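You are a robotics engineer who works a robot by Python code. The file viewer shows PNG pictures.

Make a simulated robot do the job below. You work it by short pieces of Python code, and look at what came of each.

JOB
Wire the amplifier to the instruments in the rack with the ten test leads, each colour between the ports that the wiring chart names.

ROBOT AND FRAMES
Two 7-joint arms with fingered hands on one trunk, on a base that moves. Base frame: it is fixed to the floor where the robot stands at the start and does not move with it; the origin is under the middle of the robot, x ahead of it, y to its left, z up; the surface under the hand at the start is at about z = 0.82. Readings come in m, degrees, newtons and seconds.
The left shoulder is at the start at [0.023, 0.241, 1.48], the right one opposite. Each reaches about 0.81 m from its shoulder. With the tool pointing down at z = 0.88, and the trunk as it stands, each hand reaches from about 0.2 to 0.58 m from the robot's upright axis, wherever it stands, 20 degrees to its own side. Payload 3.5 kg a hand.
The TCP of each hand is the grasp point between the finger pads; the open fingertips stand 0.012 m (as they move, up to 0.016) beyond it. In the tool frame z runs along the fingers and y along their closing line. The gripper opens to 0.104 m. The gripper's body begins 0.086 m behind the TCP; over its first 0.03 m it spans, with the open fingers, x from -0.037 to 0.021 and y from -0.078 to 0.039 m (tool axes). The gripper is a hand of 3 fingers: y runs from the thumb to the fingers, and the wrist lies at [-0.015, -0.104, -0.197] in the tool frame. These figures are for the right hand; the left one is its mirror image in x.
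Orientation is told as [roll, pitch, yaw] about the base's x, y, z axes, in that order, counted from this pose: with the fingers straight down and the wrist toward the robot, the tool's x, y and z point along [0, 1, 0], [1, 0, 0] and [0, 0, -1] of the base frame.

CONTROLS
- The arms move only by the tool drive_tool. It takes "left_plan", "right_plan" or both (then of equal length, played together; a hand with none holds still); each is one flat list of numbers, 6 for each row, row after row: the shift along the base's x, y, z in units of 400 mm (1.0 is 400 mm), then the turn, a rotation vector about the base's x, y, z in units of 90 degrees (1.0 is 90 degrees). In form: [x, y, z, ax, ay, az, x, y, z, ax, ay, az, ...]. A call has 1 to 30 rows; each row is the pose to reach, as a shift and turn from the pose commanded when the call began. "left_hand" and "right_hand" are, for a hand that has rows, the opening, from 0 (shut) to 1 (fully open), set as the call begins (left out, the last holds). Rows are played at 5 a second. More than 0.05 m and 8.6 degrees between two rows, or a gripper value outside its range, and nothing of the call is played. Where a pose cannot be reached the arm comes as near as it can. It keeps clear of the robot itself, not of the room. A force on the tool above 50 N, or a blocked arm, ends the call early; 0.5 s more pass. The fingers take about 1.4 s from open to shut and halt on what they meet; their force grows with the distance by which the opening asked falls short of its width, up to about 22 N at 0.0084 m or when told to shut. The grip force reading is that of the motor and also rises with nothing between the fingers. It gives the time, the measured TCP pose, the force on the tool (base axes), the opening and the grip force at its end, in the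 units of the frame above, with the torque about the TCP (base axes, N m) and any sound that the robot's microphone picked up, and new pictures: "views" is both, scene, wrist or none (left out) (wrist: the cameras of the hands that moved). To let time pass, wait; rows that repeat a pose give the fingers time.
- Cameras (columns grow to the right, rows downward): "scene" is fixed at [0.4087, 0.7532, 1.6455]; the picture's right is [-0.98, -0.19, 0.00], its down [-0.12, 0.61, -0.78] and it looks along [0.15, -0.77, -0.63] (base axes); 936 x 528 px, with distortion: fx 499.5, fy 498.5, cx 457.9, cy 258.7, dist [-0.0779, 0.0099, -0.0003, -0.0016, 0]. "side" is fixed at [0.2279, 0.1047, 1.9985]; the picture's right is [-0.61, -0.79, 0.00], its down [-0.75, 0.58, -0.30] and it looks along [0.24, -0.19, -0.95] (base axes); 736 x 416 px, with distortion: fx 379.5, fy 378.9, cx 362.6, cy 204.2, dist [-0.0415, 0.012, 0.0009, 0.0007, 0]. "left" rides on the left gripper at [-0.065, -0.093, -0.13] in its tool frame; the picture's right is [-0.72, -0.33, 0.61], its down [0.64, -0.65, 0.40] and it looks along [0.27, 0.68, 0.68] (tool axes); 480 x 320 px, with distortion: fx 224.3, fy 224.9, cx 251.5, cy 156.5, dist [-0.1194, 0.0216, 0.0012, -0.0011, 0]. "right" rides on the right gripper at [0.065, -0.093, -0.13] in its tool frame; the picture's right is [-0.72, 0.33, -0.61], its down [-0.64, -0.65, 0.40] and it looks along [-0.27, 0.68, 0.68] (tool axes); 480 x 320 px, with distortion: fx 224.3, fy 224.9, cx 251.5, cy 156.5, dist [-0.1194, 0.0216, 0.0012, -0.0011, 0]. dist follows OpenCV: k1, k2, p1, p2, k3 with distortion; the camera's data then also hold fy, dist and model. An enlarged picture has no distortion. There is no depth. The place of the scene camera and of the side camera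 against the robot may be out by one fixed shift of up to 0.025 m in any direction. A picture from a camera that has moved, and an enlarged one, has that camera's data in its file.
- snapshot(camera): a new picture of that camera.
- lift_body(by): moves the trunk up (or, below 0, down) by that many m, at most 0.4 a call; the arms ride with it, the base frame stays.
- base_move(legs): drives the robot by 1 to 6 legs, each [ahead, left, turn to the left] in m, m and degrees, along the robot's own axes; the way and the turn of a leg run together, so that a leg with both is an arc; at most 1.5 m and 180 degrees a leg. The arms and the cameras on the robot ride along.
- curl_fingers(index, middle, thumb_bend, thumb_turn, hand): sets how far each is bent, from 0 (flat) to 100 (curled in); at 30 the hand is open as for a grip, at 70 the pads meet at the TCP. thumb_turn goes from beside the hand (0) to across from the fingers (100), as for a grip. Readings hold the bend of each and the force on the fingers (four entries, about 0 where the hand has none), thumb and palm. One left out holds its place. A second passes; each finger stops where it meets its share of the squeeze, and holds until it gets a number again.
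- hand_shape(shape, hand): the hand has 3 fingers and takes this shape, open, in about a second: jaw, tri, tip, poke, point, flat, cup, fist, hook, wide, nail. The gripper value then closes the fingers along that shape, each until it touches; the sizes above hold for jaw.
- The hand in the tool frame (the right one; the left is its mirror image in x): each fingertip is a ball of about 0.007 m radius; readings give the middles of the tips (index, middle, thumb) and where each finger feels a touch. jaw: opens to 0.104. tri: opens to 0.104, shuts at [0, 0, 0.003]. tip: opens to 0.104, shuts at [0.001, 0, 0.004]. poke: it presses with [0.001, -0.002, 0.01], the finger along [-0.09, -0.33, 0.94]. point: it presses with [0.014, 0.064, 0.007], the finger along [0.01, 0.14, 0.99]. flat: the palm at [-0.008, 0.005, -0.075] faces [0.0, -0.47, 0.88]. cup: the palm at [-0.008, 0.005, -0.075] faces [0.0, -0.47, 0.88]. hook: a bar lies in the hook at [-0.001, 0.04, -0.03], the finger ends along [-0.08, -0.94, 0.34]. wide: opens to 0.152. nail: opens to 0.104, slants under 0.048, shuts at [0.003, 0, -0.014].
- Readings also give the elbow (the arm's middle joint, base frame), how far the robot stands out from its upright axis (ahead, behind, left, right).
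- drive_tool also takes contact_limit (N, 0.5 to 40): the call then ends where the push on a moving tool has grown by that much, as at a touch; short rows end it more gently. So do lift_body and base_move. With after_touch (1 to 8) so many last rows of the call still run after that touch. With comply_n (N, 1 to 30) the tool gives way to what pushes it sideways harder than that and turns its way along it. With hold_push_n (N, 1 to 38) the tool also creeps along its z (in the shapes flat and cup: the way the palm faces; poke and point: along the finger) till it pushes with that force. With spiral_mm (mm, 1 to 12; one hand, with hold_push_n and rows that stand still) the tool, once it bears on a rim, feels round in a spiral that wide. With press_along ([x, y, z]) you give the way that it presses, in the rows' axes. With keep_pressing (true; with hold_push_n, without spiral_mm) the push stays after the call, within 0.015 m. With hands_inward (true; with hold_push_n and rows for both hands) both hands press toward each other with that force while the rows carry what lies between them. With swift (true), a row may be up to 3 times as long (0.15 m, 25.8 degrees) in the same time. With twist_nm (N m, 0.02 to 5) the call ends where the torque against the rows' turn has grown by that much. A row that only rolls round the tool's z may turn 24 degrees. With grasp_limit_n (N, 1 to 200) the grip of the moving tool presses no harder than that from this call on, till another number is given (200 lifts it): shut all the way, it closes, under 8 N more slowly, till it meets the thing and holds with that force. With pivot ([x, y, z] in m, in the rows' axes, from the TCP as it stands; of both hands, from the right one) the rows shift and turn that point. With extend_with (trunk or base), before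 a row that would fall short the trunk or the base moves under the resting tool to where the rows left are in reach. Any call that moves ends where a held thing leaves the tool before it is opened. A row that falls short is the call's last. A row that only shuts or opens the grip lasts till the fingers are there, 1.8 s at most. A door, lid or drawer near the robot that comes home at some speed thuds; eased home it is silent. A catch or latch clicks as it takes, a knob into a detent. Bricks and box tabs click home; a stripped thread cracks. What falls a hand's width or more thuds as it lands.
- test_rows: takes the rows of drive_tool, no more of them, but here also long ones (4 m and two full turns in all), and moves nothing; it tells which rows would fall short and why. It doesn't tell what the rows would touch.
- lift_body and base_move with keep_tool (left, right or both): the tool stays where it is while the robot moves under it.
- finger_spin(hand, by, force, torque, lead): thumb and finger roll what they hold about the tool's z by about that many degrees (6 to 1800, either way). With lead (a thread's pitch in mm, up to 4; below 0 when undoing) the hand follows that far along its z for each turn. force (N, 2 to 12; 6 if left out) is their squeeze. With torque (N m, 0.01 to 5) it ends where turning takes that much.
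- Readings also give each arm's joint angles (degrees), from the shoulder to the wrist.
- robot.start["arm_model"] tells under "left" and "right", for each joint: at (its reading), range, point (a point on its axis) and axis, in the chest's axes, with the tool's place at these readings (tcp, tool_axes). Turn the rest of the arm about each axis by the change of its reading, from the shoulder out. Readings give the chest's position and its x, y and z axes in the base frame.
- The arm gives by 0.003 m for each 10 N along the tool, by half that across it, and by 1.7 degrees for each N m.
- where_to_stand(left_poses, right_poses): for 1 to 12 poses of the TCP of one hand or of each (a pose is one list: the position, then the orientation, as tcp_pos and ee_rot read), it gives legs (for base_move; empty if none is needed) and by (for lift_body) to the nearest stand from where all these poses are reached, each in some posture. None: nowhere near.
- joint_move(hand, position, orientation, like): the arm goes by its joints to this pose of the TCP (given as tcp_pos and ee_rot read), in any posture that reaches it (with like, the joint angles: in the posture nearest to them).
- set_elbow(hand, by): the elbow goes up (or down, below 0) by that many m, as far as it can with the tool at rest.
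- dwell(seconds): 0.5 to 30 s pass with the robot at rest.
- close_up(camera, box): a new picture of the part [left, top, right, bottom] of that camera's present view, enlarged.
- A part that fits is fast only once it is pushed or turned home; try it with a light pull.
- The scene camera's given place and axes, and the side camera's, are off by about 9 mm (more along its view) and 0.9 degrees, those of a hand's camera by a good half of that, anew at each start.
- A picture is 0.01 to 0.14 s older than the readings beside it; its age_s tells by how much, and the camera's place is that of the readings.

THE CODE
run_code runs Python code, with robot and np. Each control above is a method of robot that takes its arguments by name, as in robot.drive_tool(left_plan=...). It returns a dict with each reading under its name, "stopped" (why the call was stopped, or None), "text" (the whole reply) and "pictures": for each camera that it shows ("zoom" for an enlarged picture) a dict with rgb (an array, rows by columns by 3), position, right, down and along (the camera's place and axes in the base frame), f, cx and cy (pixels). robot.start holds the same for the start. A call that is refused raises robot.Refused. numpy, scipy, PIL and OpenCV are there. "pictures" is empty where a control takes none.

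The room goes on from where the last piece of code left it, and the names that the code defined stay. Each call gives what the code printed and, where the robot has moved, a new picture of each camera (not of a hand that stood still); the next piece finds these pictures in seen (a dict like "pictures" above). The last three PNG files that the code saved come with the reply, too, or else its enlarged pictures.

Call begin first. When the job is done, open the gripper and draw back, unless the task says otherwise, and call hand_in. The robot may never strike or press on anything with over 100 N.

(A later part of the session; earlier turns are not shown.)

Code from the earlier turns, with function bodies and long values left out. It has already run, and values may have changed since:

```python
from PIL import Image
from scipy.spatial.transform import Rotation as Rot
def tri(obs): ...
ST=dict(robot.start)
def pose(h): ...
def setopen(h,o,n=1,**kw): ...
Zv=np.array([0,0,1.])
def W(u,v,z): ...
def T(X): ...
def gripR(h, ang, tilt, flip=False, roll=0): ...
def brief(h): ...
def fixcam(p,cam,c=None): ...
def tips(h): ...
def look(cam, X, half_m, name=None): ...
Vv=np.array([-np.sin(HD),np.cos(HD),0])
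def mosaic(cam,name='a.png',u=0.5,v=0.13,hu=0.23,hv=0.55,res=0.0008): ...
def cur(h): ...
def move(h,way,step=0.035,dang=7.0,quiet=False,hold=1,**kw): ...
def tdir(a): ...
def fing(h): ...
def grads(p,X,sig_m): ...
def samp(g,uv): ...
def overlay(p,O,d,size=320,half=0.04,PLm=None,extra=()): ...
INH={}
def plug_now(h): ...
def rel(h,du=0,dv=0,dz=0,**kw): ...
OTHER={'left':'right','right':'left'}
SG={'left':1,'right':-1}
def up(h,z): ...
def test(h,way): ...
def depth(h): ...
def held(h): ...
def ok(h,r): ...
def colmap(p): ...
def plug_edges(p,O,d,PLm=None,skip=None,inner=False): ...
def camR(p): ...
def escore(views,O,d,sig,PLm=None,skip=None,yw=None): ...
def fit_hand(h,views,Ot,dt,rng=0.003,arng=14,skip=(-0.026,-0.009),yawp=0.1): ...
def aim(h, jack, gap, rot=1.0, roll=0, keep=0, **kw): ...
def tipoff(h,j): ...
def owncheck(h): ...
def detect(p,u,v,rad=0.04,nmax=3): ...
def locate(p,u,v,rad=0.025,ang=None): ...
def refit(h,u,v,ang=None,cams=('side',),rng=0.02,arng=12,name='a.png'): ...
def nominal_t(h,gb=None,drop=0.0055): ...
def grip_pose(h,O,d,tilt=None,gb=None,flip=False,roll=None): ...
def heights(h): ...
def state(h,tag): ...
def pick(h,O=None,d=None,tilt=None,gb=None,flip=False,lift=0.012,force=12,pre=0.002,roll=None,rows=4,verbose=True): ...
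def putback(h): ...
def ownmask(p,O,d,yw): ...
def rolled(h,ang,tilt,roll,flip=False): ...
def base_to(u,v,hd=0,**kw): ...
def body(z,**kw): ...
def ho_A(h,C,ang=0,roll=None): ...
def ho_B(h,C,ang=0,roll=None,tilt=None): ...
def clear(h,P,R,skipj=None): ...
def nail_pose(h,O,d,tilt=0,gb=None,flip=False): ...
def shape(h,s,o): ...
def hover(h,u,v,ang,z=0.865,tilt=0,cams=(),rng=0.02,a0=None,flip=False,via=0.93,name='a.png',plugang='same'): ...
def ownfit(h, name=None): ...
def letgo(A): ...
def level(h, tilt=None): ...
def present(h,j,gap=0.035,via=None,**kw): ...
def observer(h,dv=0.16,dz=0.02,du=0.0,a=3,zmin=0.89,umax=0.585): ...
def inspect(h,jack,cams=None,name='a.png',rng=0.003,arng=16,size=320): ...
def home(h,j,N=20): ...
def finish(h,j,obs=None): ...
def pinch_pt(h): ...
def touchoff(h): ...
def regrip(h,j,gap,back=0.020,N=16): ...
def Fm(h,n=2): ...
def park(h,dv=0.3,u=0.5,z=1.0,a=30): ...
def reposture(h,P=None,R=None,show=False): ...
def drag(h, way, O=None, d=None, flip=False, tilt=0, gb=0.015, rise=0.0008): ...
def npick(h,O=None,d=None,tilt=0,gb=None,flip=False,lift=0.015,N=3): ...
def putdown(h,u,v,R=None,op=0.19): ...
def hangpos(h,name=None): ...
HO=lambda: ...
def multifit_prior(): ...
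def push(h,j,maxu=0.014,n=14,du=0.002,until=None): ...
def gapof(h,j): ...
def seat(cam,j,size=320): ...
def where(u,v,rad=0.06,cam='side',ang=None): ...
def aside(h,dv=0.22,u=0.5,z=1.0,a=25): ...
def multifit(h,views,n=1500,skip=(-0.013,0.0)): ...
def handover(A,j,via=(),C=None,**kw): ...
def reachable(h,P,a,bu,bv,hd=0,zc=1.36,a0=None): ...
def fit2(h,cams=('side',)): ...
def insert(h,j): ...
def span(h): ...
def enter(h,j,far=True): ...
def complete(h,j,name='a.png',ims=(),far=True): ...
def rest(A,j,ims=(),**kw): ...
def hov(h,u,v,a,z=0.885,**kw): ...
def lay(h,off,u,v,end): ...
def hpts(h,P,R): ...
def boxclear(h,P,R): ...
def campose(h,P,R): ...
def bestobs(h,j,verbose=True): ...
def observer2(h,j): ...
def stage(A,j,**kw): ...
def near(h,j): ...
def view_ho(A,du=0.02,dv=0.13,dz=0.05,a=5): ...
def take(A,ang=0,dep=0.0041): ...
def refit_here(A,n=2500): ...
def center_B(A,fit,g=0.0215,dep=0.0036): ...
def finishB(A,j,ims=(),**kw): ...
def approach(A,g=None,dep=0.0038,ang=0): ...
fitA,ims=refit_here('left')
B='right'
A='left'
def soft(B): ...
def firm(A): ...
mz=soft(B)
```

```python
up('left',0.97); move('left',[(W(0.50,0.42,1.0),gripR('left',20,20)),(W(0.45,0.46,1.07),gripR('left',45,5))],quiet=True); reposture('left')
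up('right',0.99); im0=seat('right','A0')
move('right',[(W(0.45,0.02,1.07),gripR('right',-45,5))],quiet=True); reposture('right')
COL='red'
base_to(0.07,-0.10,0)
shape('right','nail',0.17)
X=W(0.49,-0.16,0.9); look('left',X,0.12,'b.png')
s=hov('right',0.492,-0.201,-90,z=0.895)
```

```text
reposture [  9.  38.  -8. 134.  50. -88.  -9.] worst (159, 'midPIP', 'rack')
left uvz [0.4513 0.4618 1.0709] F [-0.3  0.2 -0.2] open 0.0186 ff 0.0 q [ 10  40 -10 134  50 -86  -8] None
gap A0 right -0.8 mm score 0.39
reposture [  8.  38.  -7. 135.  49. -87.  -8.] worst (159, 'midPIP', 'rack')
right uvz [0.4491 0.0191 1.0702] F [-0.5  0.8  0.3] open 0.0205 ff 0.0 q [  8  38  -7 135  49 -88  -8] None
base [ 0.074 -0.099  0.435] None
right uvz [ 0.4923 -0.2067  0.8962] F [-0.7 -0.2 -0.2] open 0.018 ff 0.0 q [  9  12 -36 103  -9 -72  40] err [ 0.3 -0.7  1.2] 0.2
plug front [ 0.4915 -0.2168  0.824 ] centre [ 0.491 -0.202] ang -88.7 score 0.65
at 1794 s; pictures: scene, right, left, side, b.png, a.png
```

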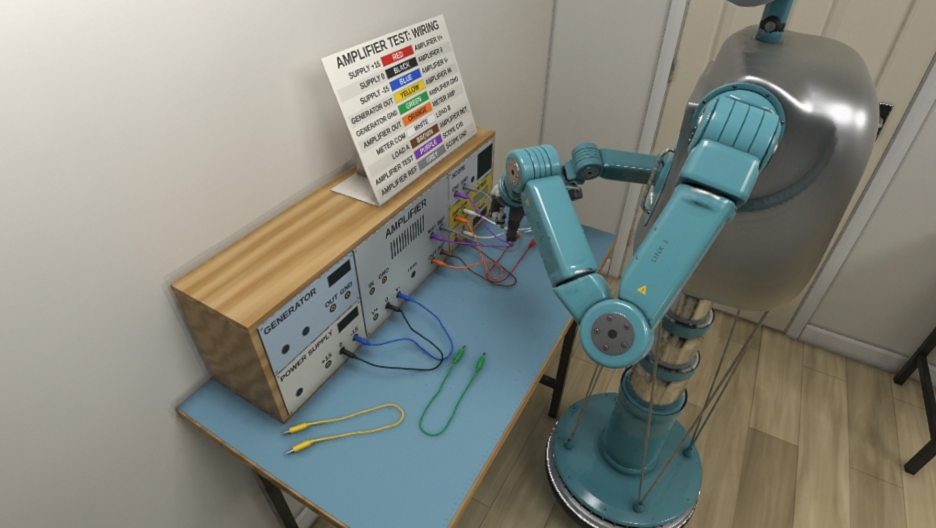

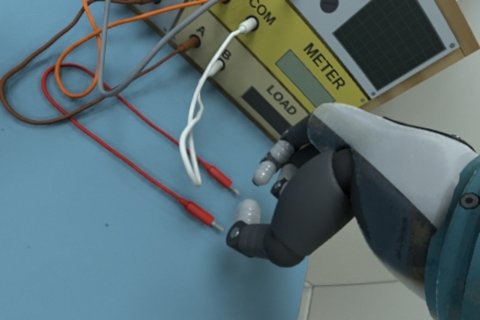

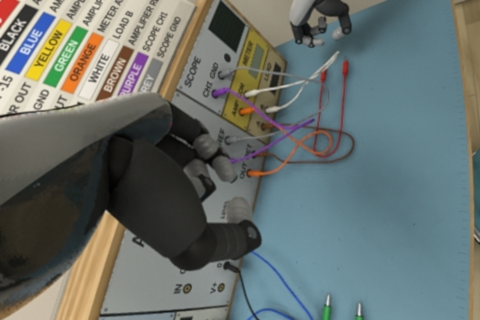

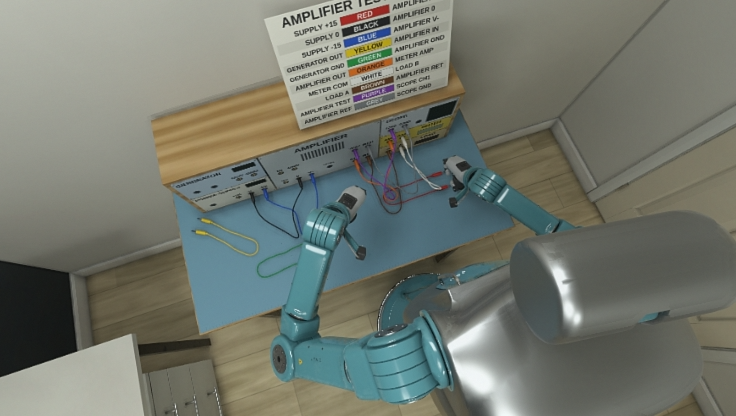

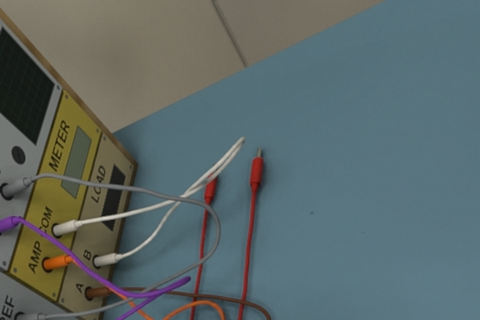

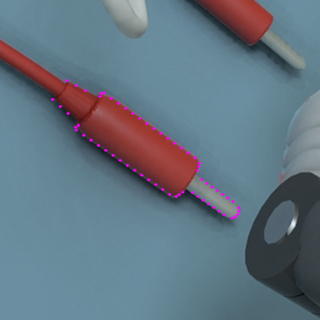

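```python
h='right'
if npick(h):
    ownfit(h,'a.png')
    ok(h,move(h,[(W(0.48,-0.27,0.85),None),(W(0.455,-0.36,0.90),None),(W(0.43,-0.41,1.0),gripR(h,-80,0))],step=0.014,dang=5))
```

```text
picked z 0.8284 Fz -1.1 tips above table [21.9 23.8] depth 5.5 open 0.0049 ff 5.4 3.4 3.5 touch [0.0035, 0.0037, -0.011] [0.0032, -0.0063, -0.0131]
own fit: pinch 3.5 mm behind front, height -4.8, pitch 3.8, score 0.54
right uvz [ 0.4296 -0.4093  1.0001] F [0.1 0.3 0.3] open 0.0049 ff 5.2 q [-11  62 -11 131  32 -59  37] err [-0.4  0.7  0.1] 0.2
at 1810 s; pictures: scene, right, side, a.png
```

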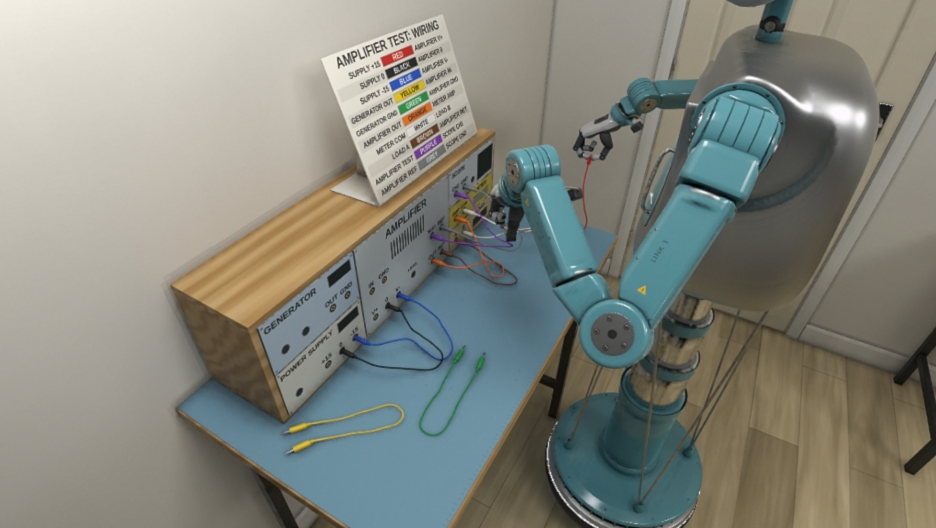

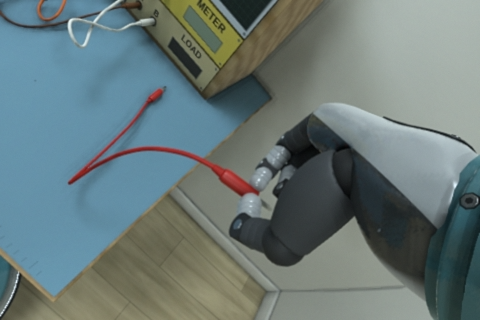

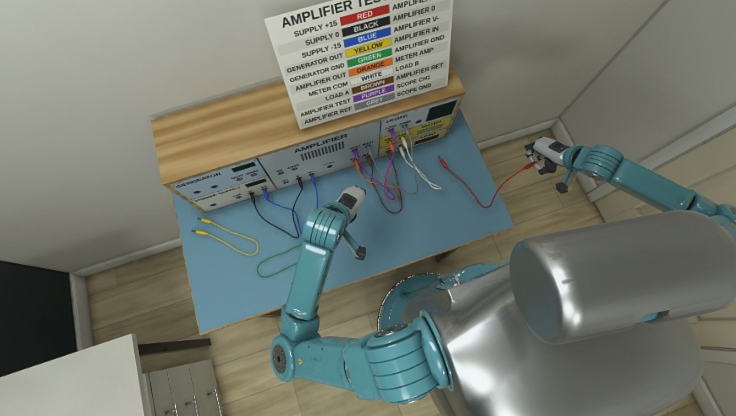

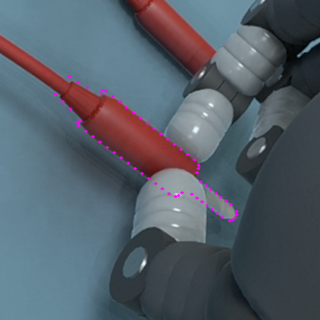

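```python
ok(h,move(h,[(W(0.44,-0.33,0.97),None),(W(0.44,-0.29,0.90),None)],step=0.010,dang=5)); fing(h)
setopen(h,0.0,n=6,grasp_limit_n=200); fing(h)
ownfit(h,'a.png');
```

```text
right uvz [ 0.4383 -0.2889  0.8978] F [-0.4  0.4  0.8] open 0.0017 ff 21.8 q [  0  34 -34 117   6 -63  36] err [-1.7  1.1 -2.2] 0.2
  open 0.0017 ff 21.8 [19.1, 0.0, 0.0, 0.0, 19.5, 0.0] tips [[0.0035, 0.0061, -0.0123], [-0.0092, -0.0015, -0.0584], [0.0027, -0.0114, -0.0149]] touch [[0.0018, 0.0027, -0.0105], None, [0.0023, -0.0057, -0.0107]]
  open 0.0012 ff 22.4 [21.3, 0.0, 0.1, 0.1, 20.4, 0.0] tips [[0.0035, 0.0061, -0.0123], [-0.0074, -0.0019, -0.0596], [0.0027, -0.0114, -0.0149]] touch [[0.0026, 0.003, -0.0083], None, [0.0043, -0.006, -0.0097]]
own fit: pinch 3.4 mm behind front, height -2.2, pitch 6.6, score 0.50
at 1820 s; pictures: scene, right, side, a.png
```

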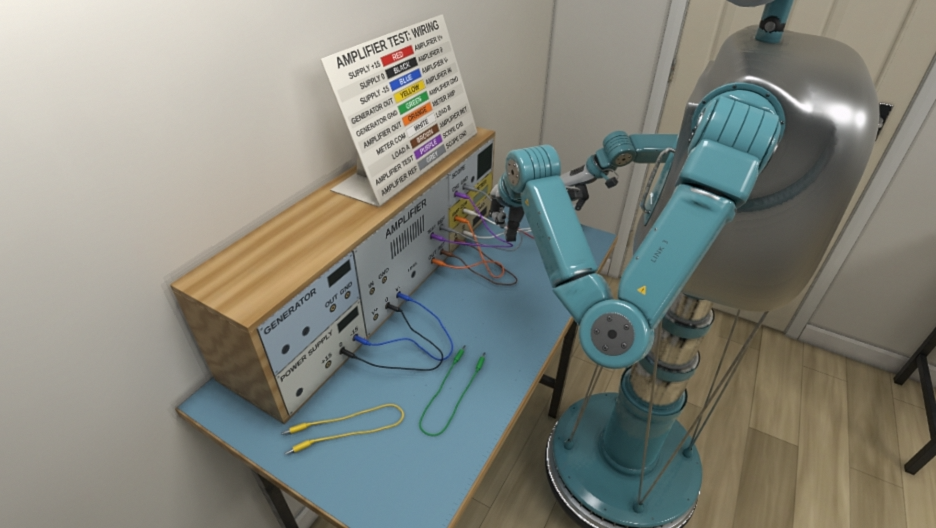

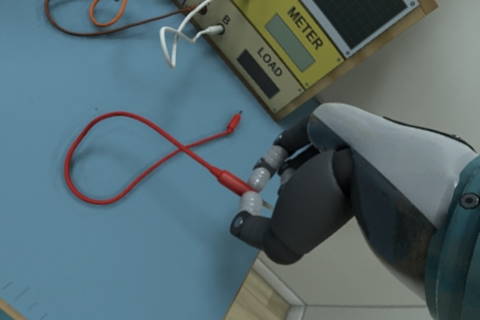

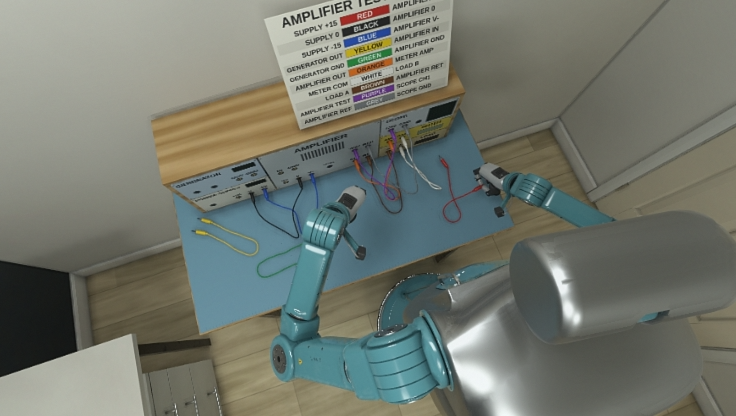

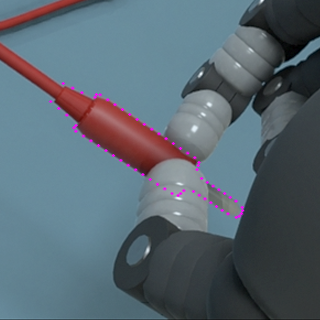

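```python
putdown(h,0.44,-0.29,op=0.17)
rel(h,0,-0.003,0,quiet=True)
s=refit(h,0.438,-0.281,-80,cams=(),rng=0.014)
```

```text
down [11.6 14.2]
plug front [ 0.4381 -0.2925  0.824 ] centre [ 0.442 -0.278] ang -104.5 score 0.66
at 1828 s; pictures: scene, right, side, a.png
```

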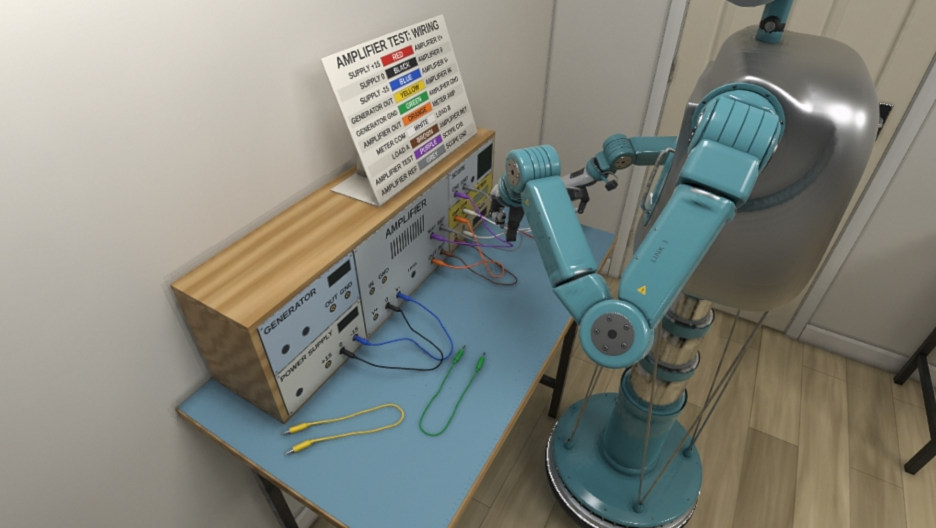

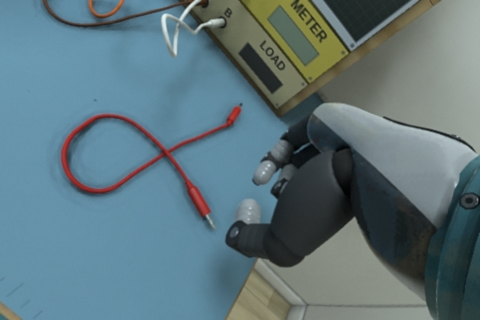

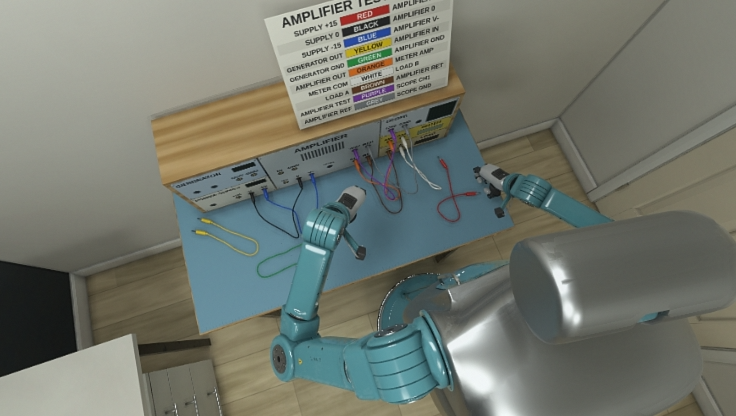

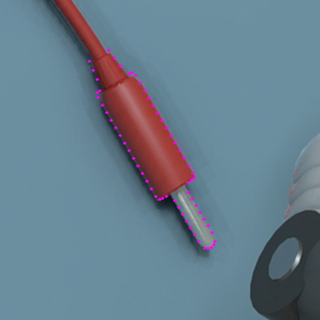

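```python
s=hov(h,0.442,-0.278,-104.5,via=0.885)
if s>0.45 and npick(h,gb=0.0068):
    ownfit(h,'b.png'); setopen(h,0.0,n=5); fing(h)
```

```text
right uvz [ 0.4403 -0.284   0.8856] F [ 0.5 -0.7 -0.7] open 0.0182 ff 0.1 q [ -3  20 -31 114 -15 -75  52] err [-0.5 -1.1  0.6] 0.2
plug front [ 0.4399 -0.2925  0.824 ] centre [ 0.444 -0.278] ang -105.0 score 0.67
picked z 0.8275 Fz 0.1 tips above table [21.4 23.9] depth 0.0 open 0.0048 ff 22.5 18.3 17.9 touch [0.0028, 0.0043, -0.0129] [0.0034, -0.0055, -0.0139]
own fit: pinch 6.3 mm behind front, height -3.4, pitch 1.5, score 0.51
  open 0.0049 ff 21.9 [18.7, 0.0, 0.0, 0.0, 17.7, 0.0] tips [[0.0043, 0.0076, -0.0134], [-0.0081, -0.0037, -0.0585], [0.0029, -0.0098, -0.0159]] touch [[0.0029, 0.004, -0.013], None, [0.0031, -0.0065, -0.0134]]
at 1843 s; pictures: scene, right, side, a.png, b.png
```

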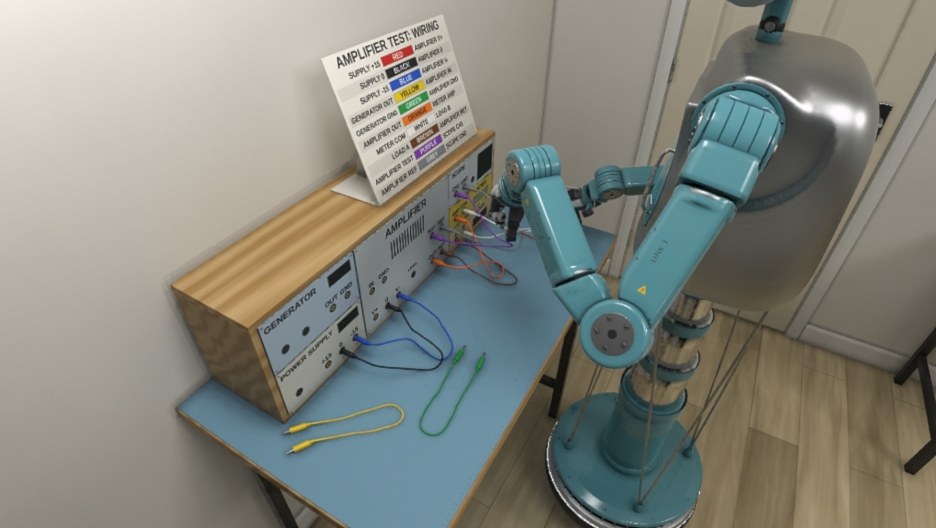

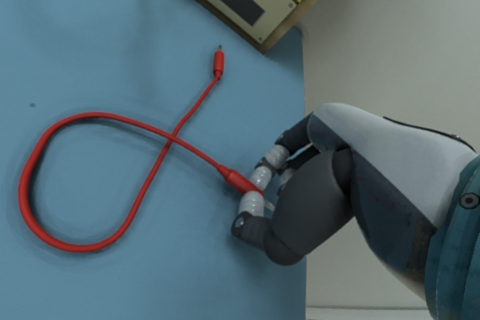

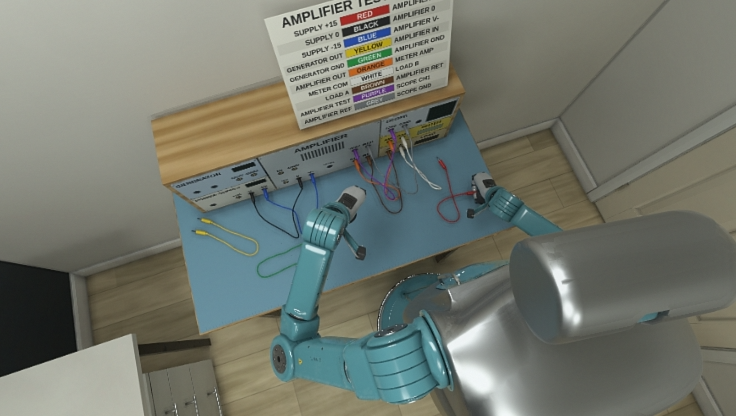

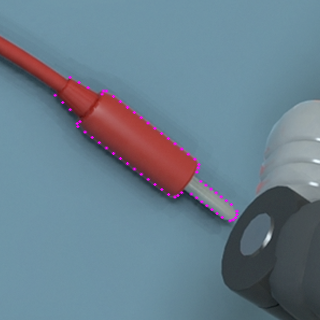

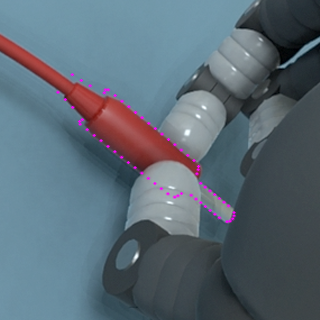

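```python
ok(h,move(h,[(W(0.44,-0.29,0.90),None),(W(0.44,-0.29,0.98),gripR(h,-75,0)),(W(0.44,-0.29,1.06),gripR(h,-45,0))],step=0.016,dang=5))
body(1.57); fing(h)
ok(h,move(h,[(W(0.43,-0.26,1.29),gripR(h,-20,0)),(W(0.42,-0.19,1.29),gripR(h,0,0))],step=0.012,dang=4,hold=5))
```

```text
right uvz [ 0.4396 -0.2899  1.0569] F [0.2 0.4 0.3] open 0.0046 ff 22.0 q [ 16  49 -24 132  52 -75   5] err [-0.4  0.1 -3.1] 0.6
chest [ 0.073 -0.102  1.569] None
  open 0.0041 ff 22.2 [18.6, 0.0, 0.0, 0.0, 18.0, 0.1] tips [[0.0043, 0.0076, -0.0134], [-0.0081, -0.0037, -0.0585], [0.0031, -0.0108, -0.0148]] touch [[0.0008, 0.0029, -0.0096], None, [0.0031, -0.0062, -0.0117]]
right uvz [ 0.4189 -0.1919  1.2906] F [ 0.2 -0.8 -0.7] open 0.0043 ff 22.3 q [ 41  37 -45 117  77 -82 -29] err [-1.1 -1.9  0.6] 0.3
at 1854 s; pictures: scene, right, left, side
```

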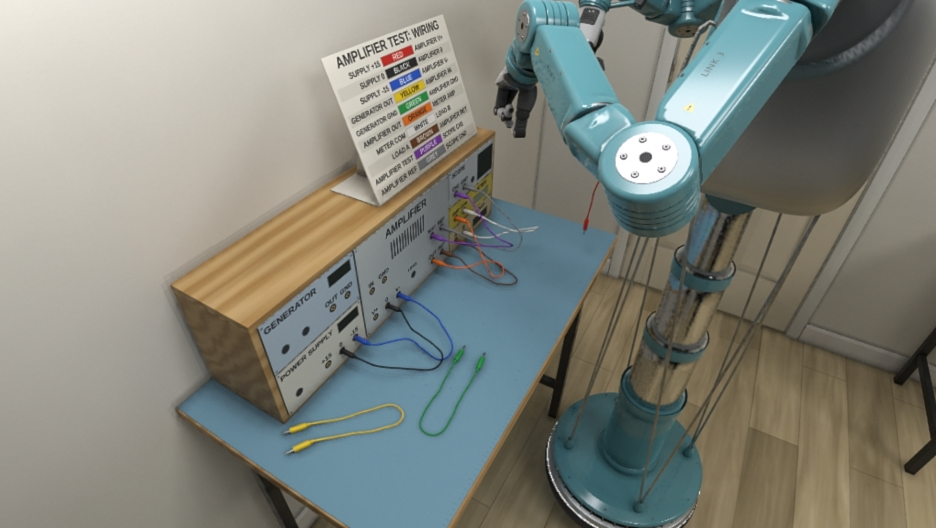

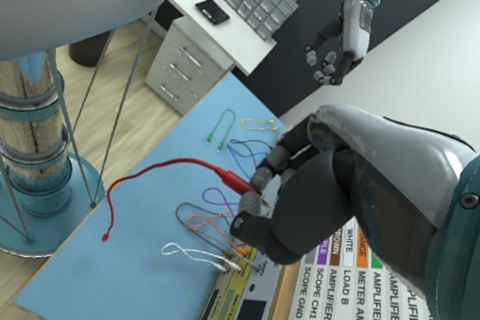

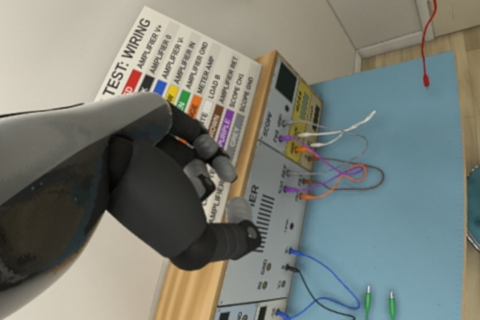

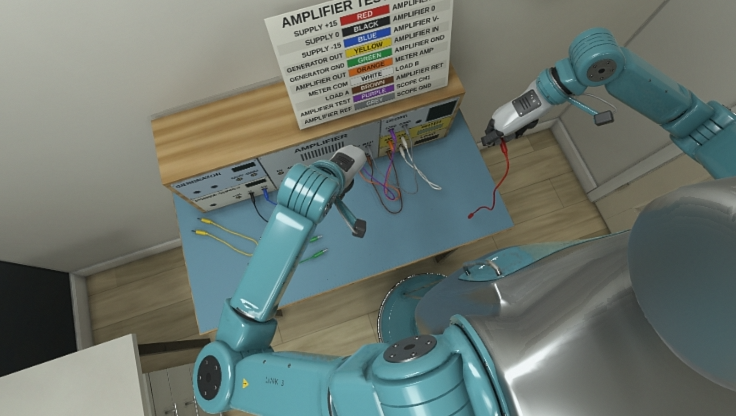

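```python
X=tri([(fixcam(seen['left'],'left'),(427,90)),(fixcam(seen['side'],'side'),(468,219)),(fixcam(seen['scene'],'scene'),(584,234))]); off=T(X[0]-pose('right')[0]); print(T(X[0]),X[1],off)
base_to(0.082,0.28,0); print(brief('right'),held('right'),ST['stands out'])
lay('right',off,0.475,0.095,(0.52,0.28,1.10))
body(1.36,keep_tool='right')
base_to(0.082,0.37,0,keep_tool='right'); reposture('left',W(0.46,0.58,1.04),gripR('left',25,10))
A='right'
ok(A,move(A,[ho_A(A,HO())],step=0.015,dang=5,hold=2))
ims,sc=view_ho(A,du=0.04); Image.fromarray(np.hstack(ims)).save('a.png'); fing(A)
```

```text
[ 0.3591 -0.2078  0.8977] [0.002910448235262642, 0.002225090495570672, 0.0011090206843980138] [-0.0599 -0.0159 -0.3929]
base [0.081 0.273 0.935] None
right uvz [0.4277 0.1873 1.2911] F [ 0.1 -0.1  0.1] open 0.0043 ff 22.4 q [ 41  37 -45 117  77 -82 -29] True [0.412, 0.24, 0.55, 0.478]
clear (179, 'midPIP', 'chart') (152, 'idxtip', 'rack')
right uvz [0.5192 0.2782 1.0993] F [-0.3 -0.1  0.2] open 0.0044 ff 21.3 q [ 41   9 -54  61  68 -63 -60] err [-0.8 -1.8 -0.7] 0.2
chest [0.092 0.276 1.359] None
base [0.084 0.37  0.635] None
reposture [ 12.  40. -15. 126.  57. -79. -31.] worst (157, 'midPIP', 'rack')
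left uvz [0.4596 0.5808 1.0399] F [ 0.4  0.1 -0.7] open 0.0186 ff 0.1 q [ 12  42 -16 126  58 -78 -30] None
right uvz [0.5114 0.3766 0.9522] F [ 0.3 -0.2  0.1] open 0.0037 ff 22.3 q [ 28  14 -33  68  98 -65 -87] err [-1.6  0.8 -0. ] 0.2
held: pinch 6.6 behind front, height -5.4, side -0.1, pitch 11 yaw 3 [0.38, 0.45, 0.35]
  open 0.0044 ff 21.9 [18.9, 0.0, 0.1, 0.0, 19.1, 0.0] tips [[0.0041, 0.0077, -0.0143], [-0.0081, -0.0037, -0.0585], [0.003, -0.0116, -0.0147]] touch [[0.0046, 0.0028, -0.0087], None, [0.0033, -0.0058, -0.012]]
at 1885 s; pictures: scene, right, left, side, a.png
```

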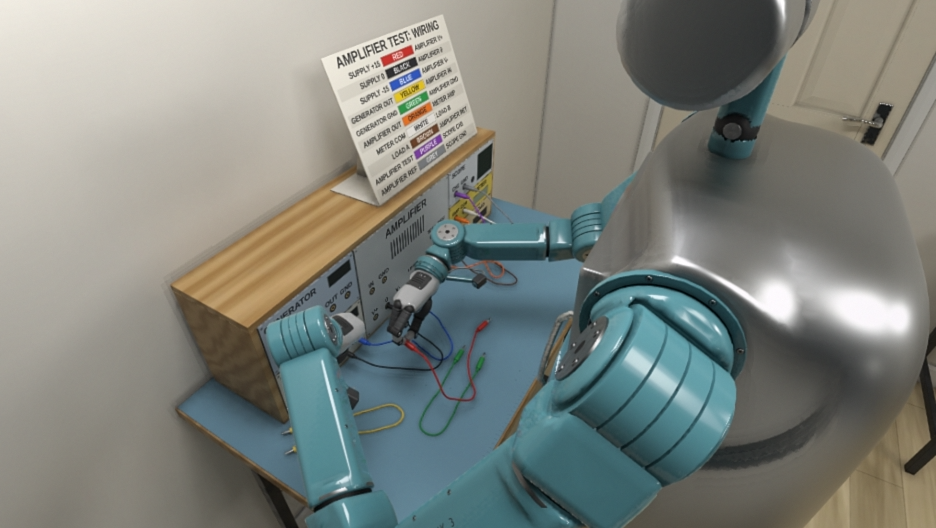

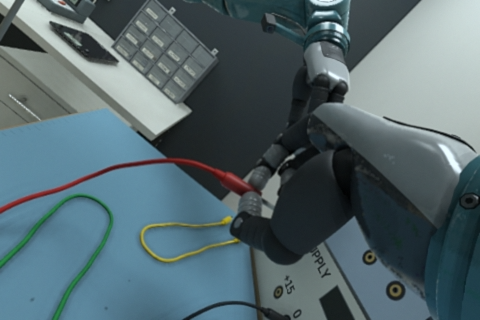

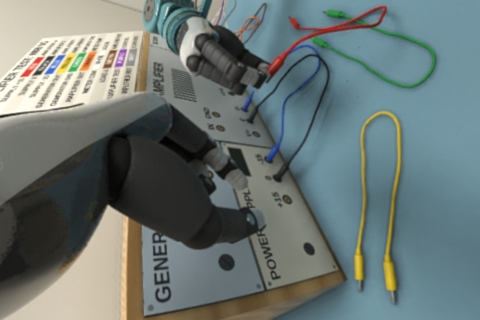

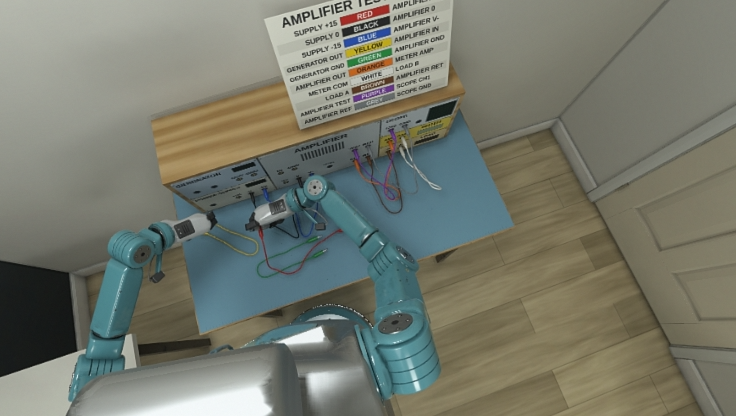

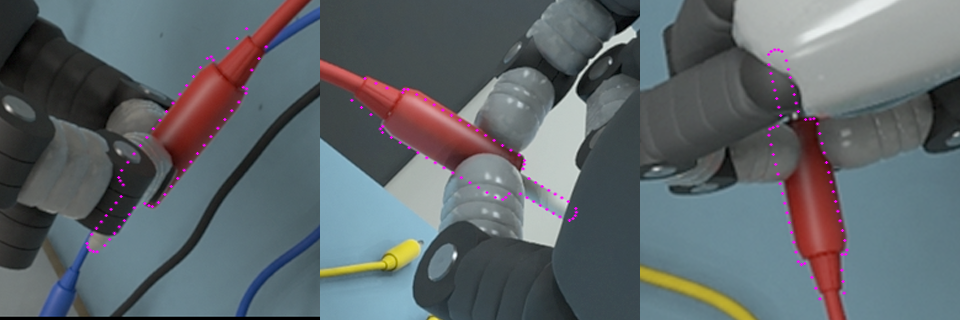

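```python
def rearscore(p,O,d,sig=0.0004):
    uv,n,wt,iv,K=plug_edges(p,O,d,None,None,True); idx=np.r_[15:24,39:48]; uv,n,iv=uv[idx],n[idx],iv[idx]
    g=samp(grads(p,O,sig),uv); cm=samp(colmap(p),iv)[:,0]
    gn=np.linalg.norm(g[:,:3]*n[:,:1]+g[:,3:]*n[:,1:],axis=1); gt=np.linalg.norm(g[:,:3]*n[:,1:]-g[:,3:]*n[:,:1],axis=1); v=np.maximum(gn-gt,0)
    return float((v/(v+0.04)*(0.4+0.6*cm)+0.2*cm).mean())
def zfix(A,g):
    B=OTHER[A]; Ow,dw=plug_now(A); p=look(B,Ow-dw*0.022,0.04); zs=np.arange(-0.004,0.00401,0.00025)
    sc=np.array([max(rearscore(p,Ow+Zv*z+dw*a,dw) for a in(-0.0015,0,0.0015)) for z in zs]); sm=np.convolve(np.pad(sc,2,'edge'),[.1,.25,.3,.25,.1],'valid'); z=zs[int(np.argmax(sm))]
    P,R=pose(B); e=(Ow+Zv*z-dw*g)-(P+R@np.array([0,0,0.0037])); e-=dw*(e@dw)
    print('own view: dz %.1f score %.2f (median %.2f), error'%(z*1e3,sm.max(),np.median(sc)),(T(e)*1e3).round(1))
    return z,e,sm.max()-np.median(sc),overlay(p,Ow+Zv*z,dw,320,0.03)
def take(A,g=None):
    B=OTHER[A]; g=approach(A,g); z,e,q,im=zfix(A,g); Image.fromarray(im).save('c.png')
    if q<0.06 or abs(z)>0.0035: raise SystemExit('own view unclear')
    if np.linalg.norm(e)>0.0007: move(B,[(cur(B)[0]+e*0.8,None)],quiet=True,hold=3,step=0.002)
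    O,d=INH[A]; INH[A]=(O+pose(A)[1].T@Zv*z*0.8,d)
    for k in range(2):
        mz=soft(B)
        if mz is None or span(B)<0.008: raise SystemExit('poor take')
        if 0.0026<=mz<=0.005: break
        if k: raise SystemExit('pinch depth off')
        setopen(B,0.19,n=3); move(B,[(cur(B)[0]+cur(B)[1][:,2]*float(np.clip((mz-0.0037)*0.9,-0.002,0.002)),None)],quiet=True,hold=2,step=0.002)
    if not firm(A): raise SystemExit('poor firm take')
def rest(A,j,ims=(),g=None,**kw):
    take(A,g); return finishB(A,j,ims,**kw)
print(rest('right','+15',ims)); print(brief('left'))
```

```text
approach off [-2.5 -1.1  0.4] None
own view: dz -0.5 score 0.67 (median 0.35), error [-0.1 -1.5  0.3]
B soft 0.0059 4.6 3.4 touch [0.0004, 0.0052, 0.0039] [-0.0003, -0.0055, 0.003] A holds True
B firm 0.0045 15.9 15.4 touch [-0.0018, 0.005, 0.0039] [-0.0007, -0.0062, 0.003]
tilt 35 clear at home (8, 'idxtip', 'S0')
observer (0.16, 0.58, 0.02, 14, 7) 1.29
fit [np.float64(0.5), np.float64(0.33)] dx [ 1.   0.7  1.4 -1.3  2.1  0. ] yaw/pitch [ 2.4 -4.3] tip-port [-34.9  -1.1  -3.8]
touch [[-0.0036, 0.0051, 0.0041], None, [-0.0025, -0.0047, 0.0031]]
fit [np.float64(0.41), np.float64(0.4)] dx [ 0.1 -0.1 -0.8 -0.1 -0.   0. ] yaw/pitch [0.3 0. ] tip-port [-6.7  0.6 -0.3]
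before port [-2.7  0.6  0.4]
entered [6.9 0.2 0.7] F [-1.  -1.2 -0.8]
  push (u/F/Fz) -28/2/-1 -26/4/1 -26/6/0 -23/8/0 until span 0.0101 touch 0.6
heard snap
  push (u/F/Fz) -21/8/0 snap span 0.0098 touch -0.6
gap +15 left 0.5 mm score 0.38
True
left uvz [0.5776 0.4274 0.9286] F [0.3 0.2 0.4] open 0.0226 ff 0.0 q [ 23  18 -40  89  45 -45 -76]
at 1924 s; pictures: scene, right, left, side, c.png, a.png, b.png
```

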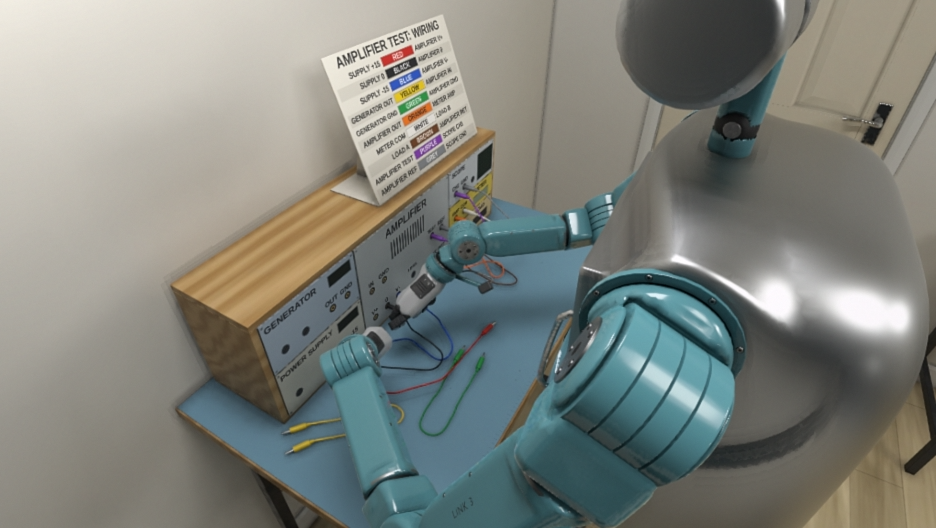

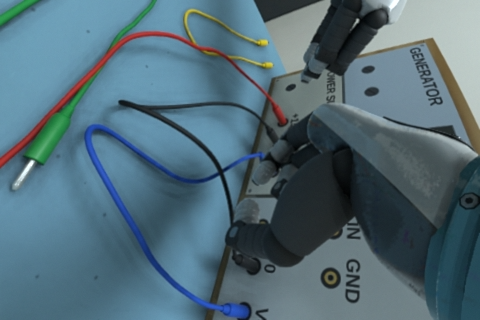

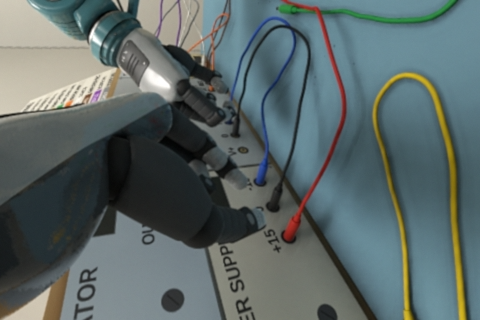

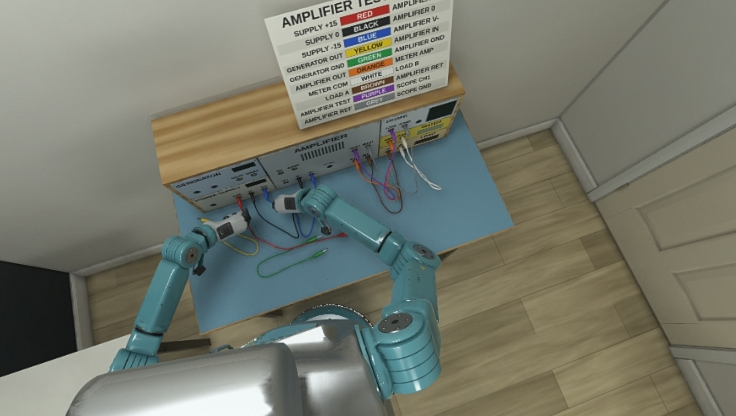

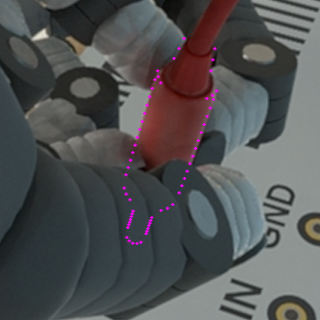

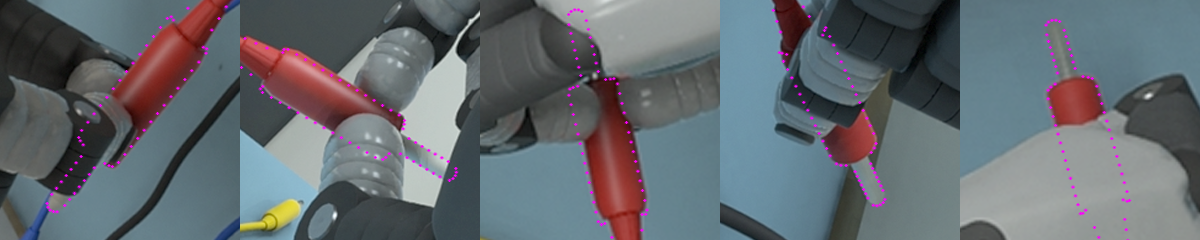

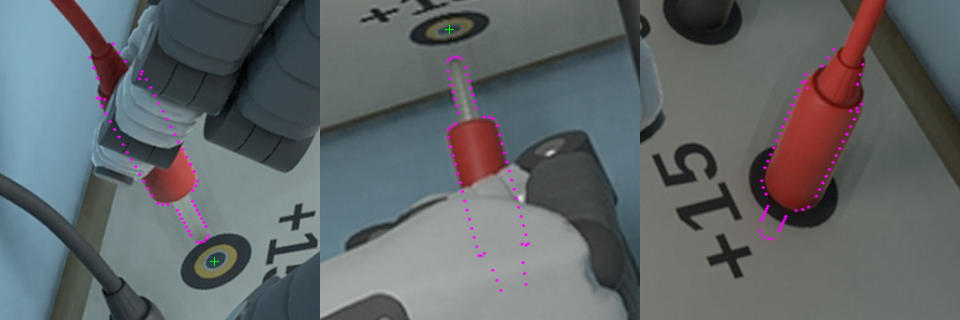

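```python
up('right',0.97); move('right',[(W(0.47,0.12,1.05),gripR('right',-30,10))],quiet=True); reposture('right')
aside('left',0.2,0.48,1.02,25); reposture('left')
base_to(0.082,0.27,0)
u,v,a,s=where(0.45,0.15,0.04,'side',-100)
im=mosaic('side',v=.3,hv=.32,u=.49,hu=.21,res=0.0006)
look('right',W(0.58,0.28,0.85),0.1,'b.png');
```

```text
reposture [  7.  45.  -6. 125.  61. -77. -30.] worst (145, 'midPIP', 'rack')
right uvz [0.4701 0.1204 1.051 ] F [ 0.2  0.5 -0.4] open 0.0179 ff 0.1 q [  8  47  -8 125  62 -76 -30] None
reposture [ 14.  37. -18. 120.  55. -77. -33.] worst (140, 'midPIP', 'rack')
left uvz [0.48   0.5703 1.0192] F [-0.   0.7 -0.2] open 0.0226 ff 0.3 q [ 14  36 -17 120  54 -78 -34] None
base [0.082 0.269 0.635] None
seen at [0.447 0.149] ang -98 score 0.59
at 1932 s; pictures: scene, right, left, side, a.png, b.png
```

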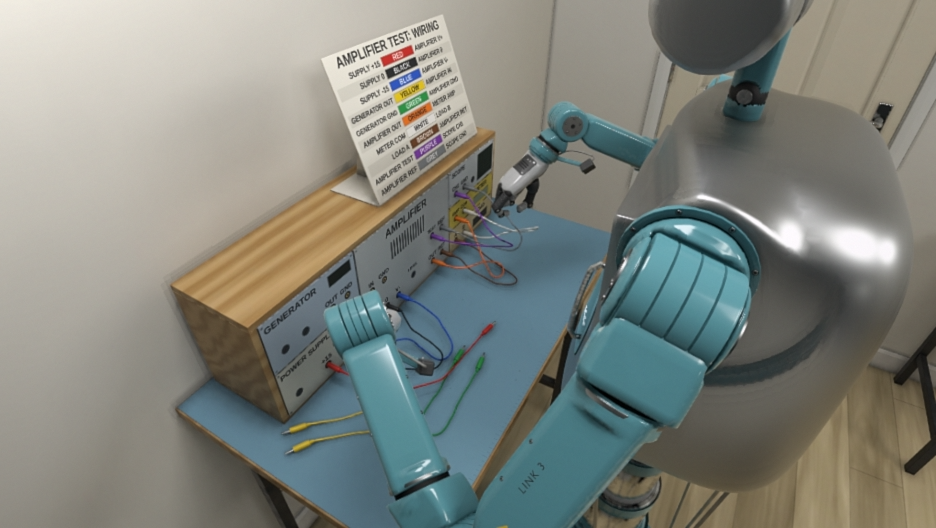

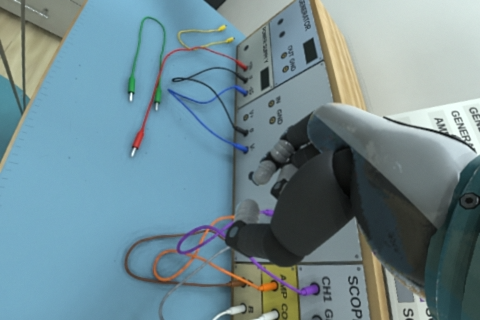

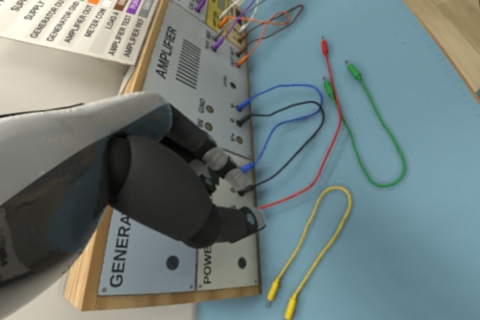

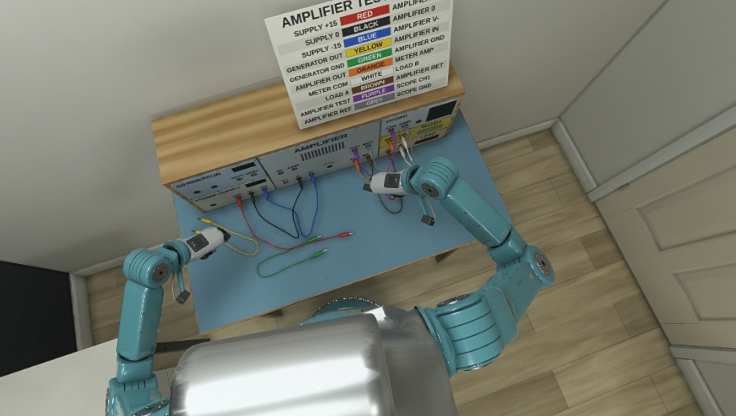

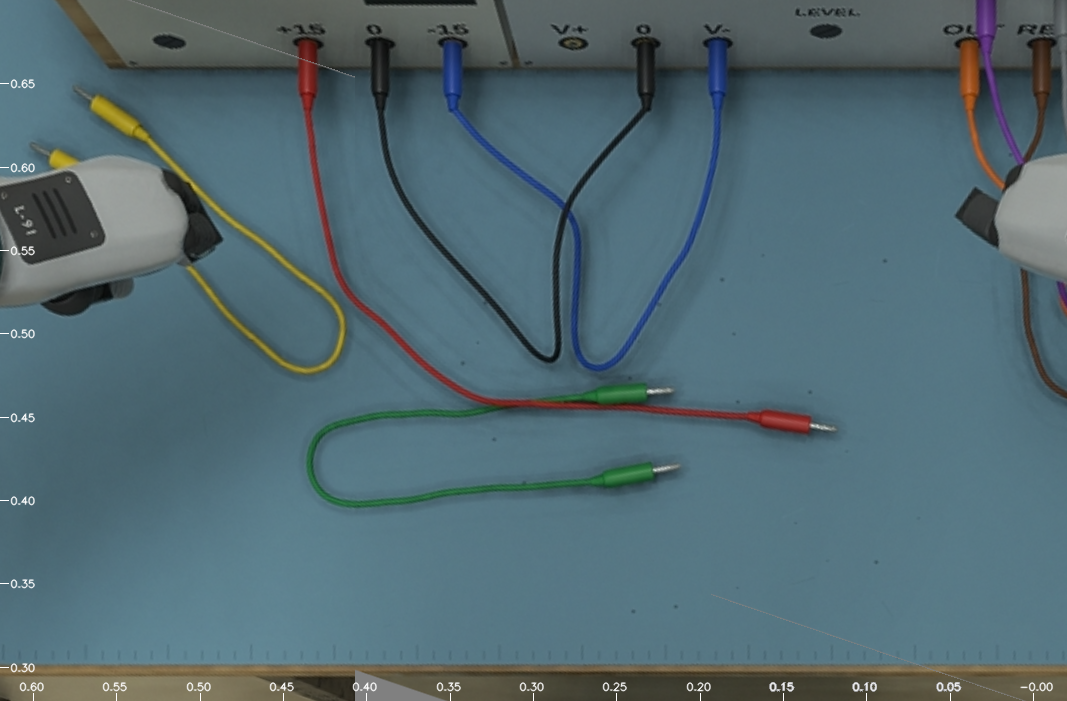

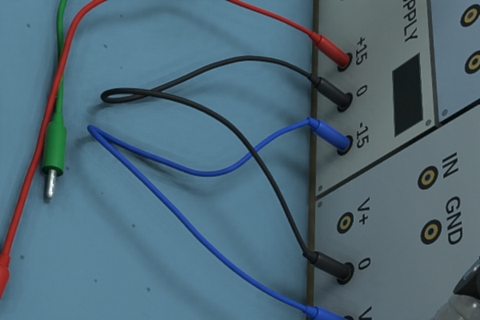

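```python
shape('right','nail',0.17)
up('right',1.0)
move('right',[(W(0.45,0.13,1.0),gripR('right',-70,0))],quiet=True)
s=hov('right',u,v,a); A='right'
if s>0.45 and npick(A,gb=0.0065):
    ownfit(A,'b.png')
    ok(A,move(A,[(W(0.45,0.155,0.90),None),(W(0.475,0.20,0.955),gripR(A,-50,0)),(W(0.50,0.24,0.97),gripR(A,0,0)),ho_A(A,HO()+Zv*0.01+Vv*0.01)],step=0.018,dang=5,hold=2))
    ims,sc=view_ho(A,du=0.03); Image.fromarray(np.hstack(ims)).save('c.png'); fing(A)
```

```text
right uvz [0.4465 0.1423 0.8847] F [-0.2 -1.6 -0.6] open 0.0179 ff 0.0 q [ -2  14 -34 112 -17 -74  46] err [-0.2 -1.4 -0.3] 0.5
plug front [0.4458 0.1335 0.824 ] centre [0.448 0.148] ang -98.5 score 0.62
picked z 0.8264 Fz -0.4 tips above table [21.1 23.8] depth 0.0 open 0.005 ff 22.2 18.8 18.2 touch [0.0022, 0.0039, -0.0134] [0.0035, -0.0064, -0.0141]
own fit: pinch 4.1 mm behind front, height -4.0, pitch 5.7, score 0.52
right uvz [0.5133 0.2843 0.9592] F [-0.2  0.2  0.3] open 0.0045 ff 21.8 q [ 30  13 -34  68  97 -64 -86] err [ 0.3 -0.3 -3. ] 0.2
held: pinch 5.9 behind front, height -4.2, side 0.5, pitch 4 yaw 1 [0.39, 0.5, 0.36]
  open 0.0045 ff 22.3 [19.6, 0.0, 0.1, 0.0, 19.9, 0.1] tips [[0.0036, 0.0082, -0.0139], [-0.009, -0.0013, -0.0594], [0.0037, -0.0108, -0.0152]] touch [[0.0024, 0.0034, -0.0119], None, [0.0044, -0.0067, -0.0126]]
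at 1956 s; pictures: scene, right, left, side, a.png, b.png, c.png
```

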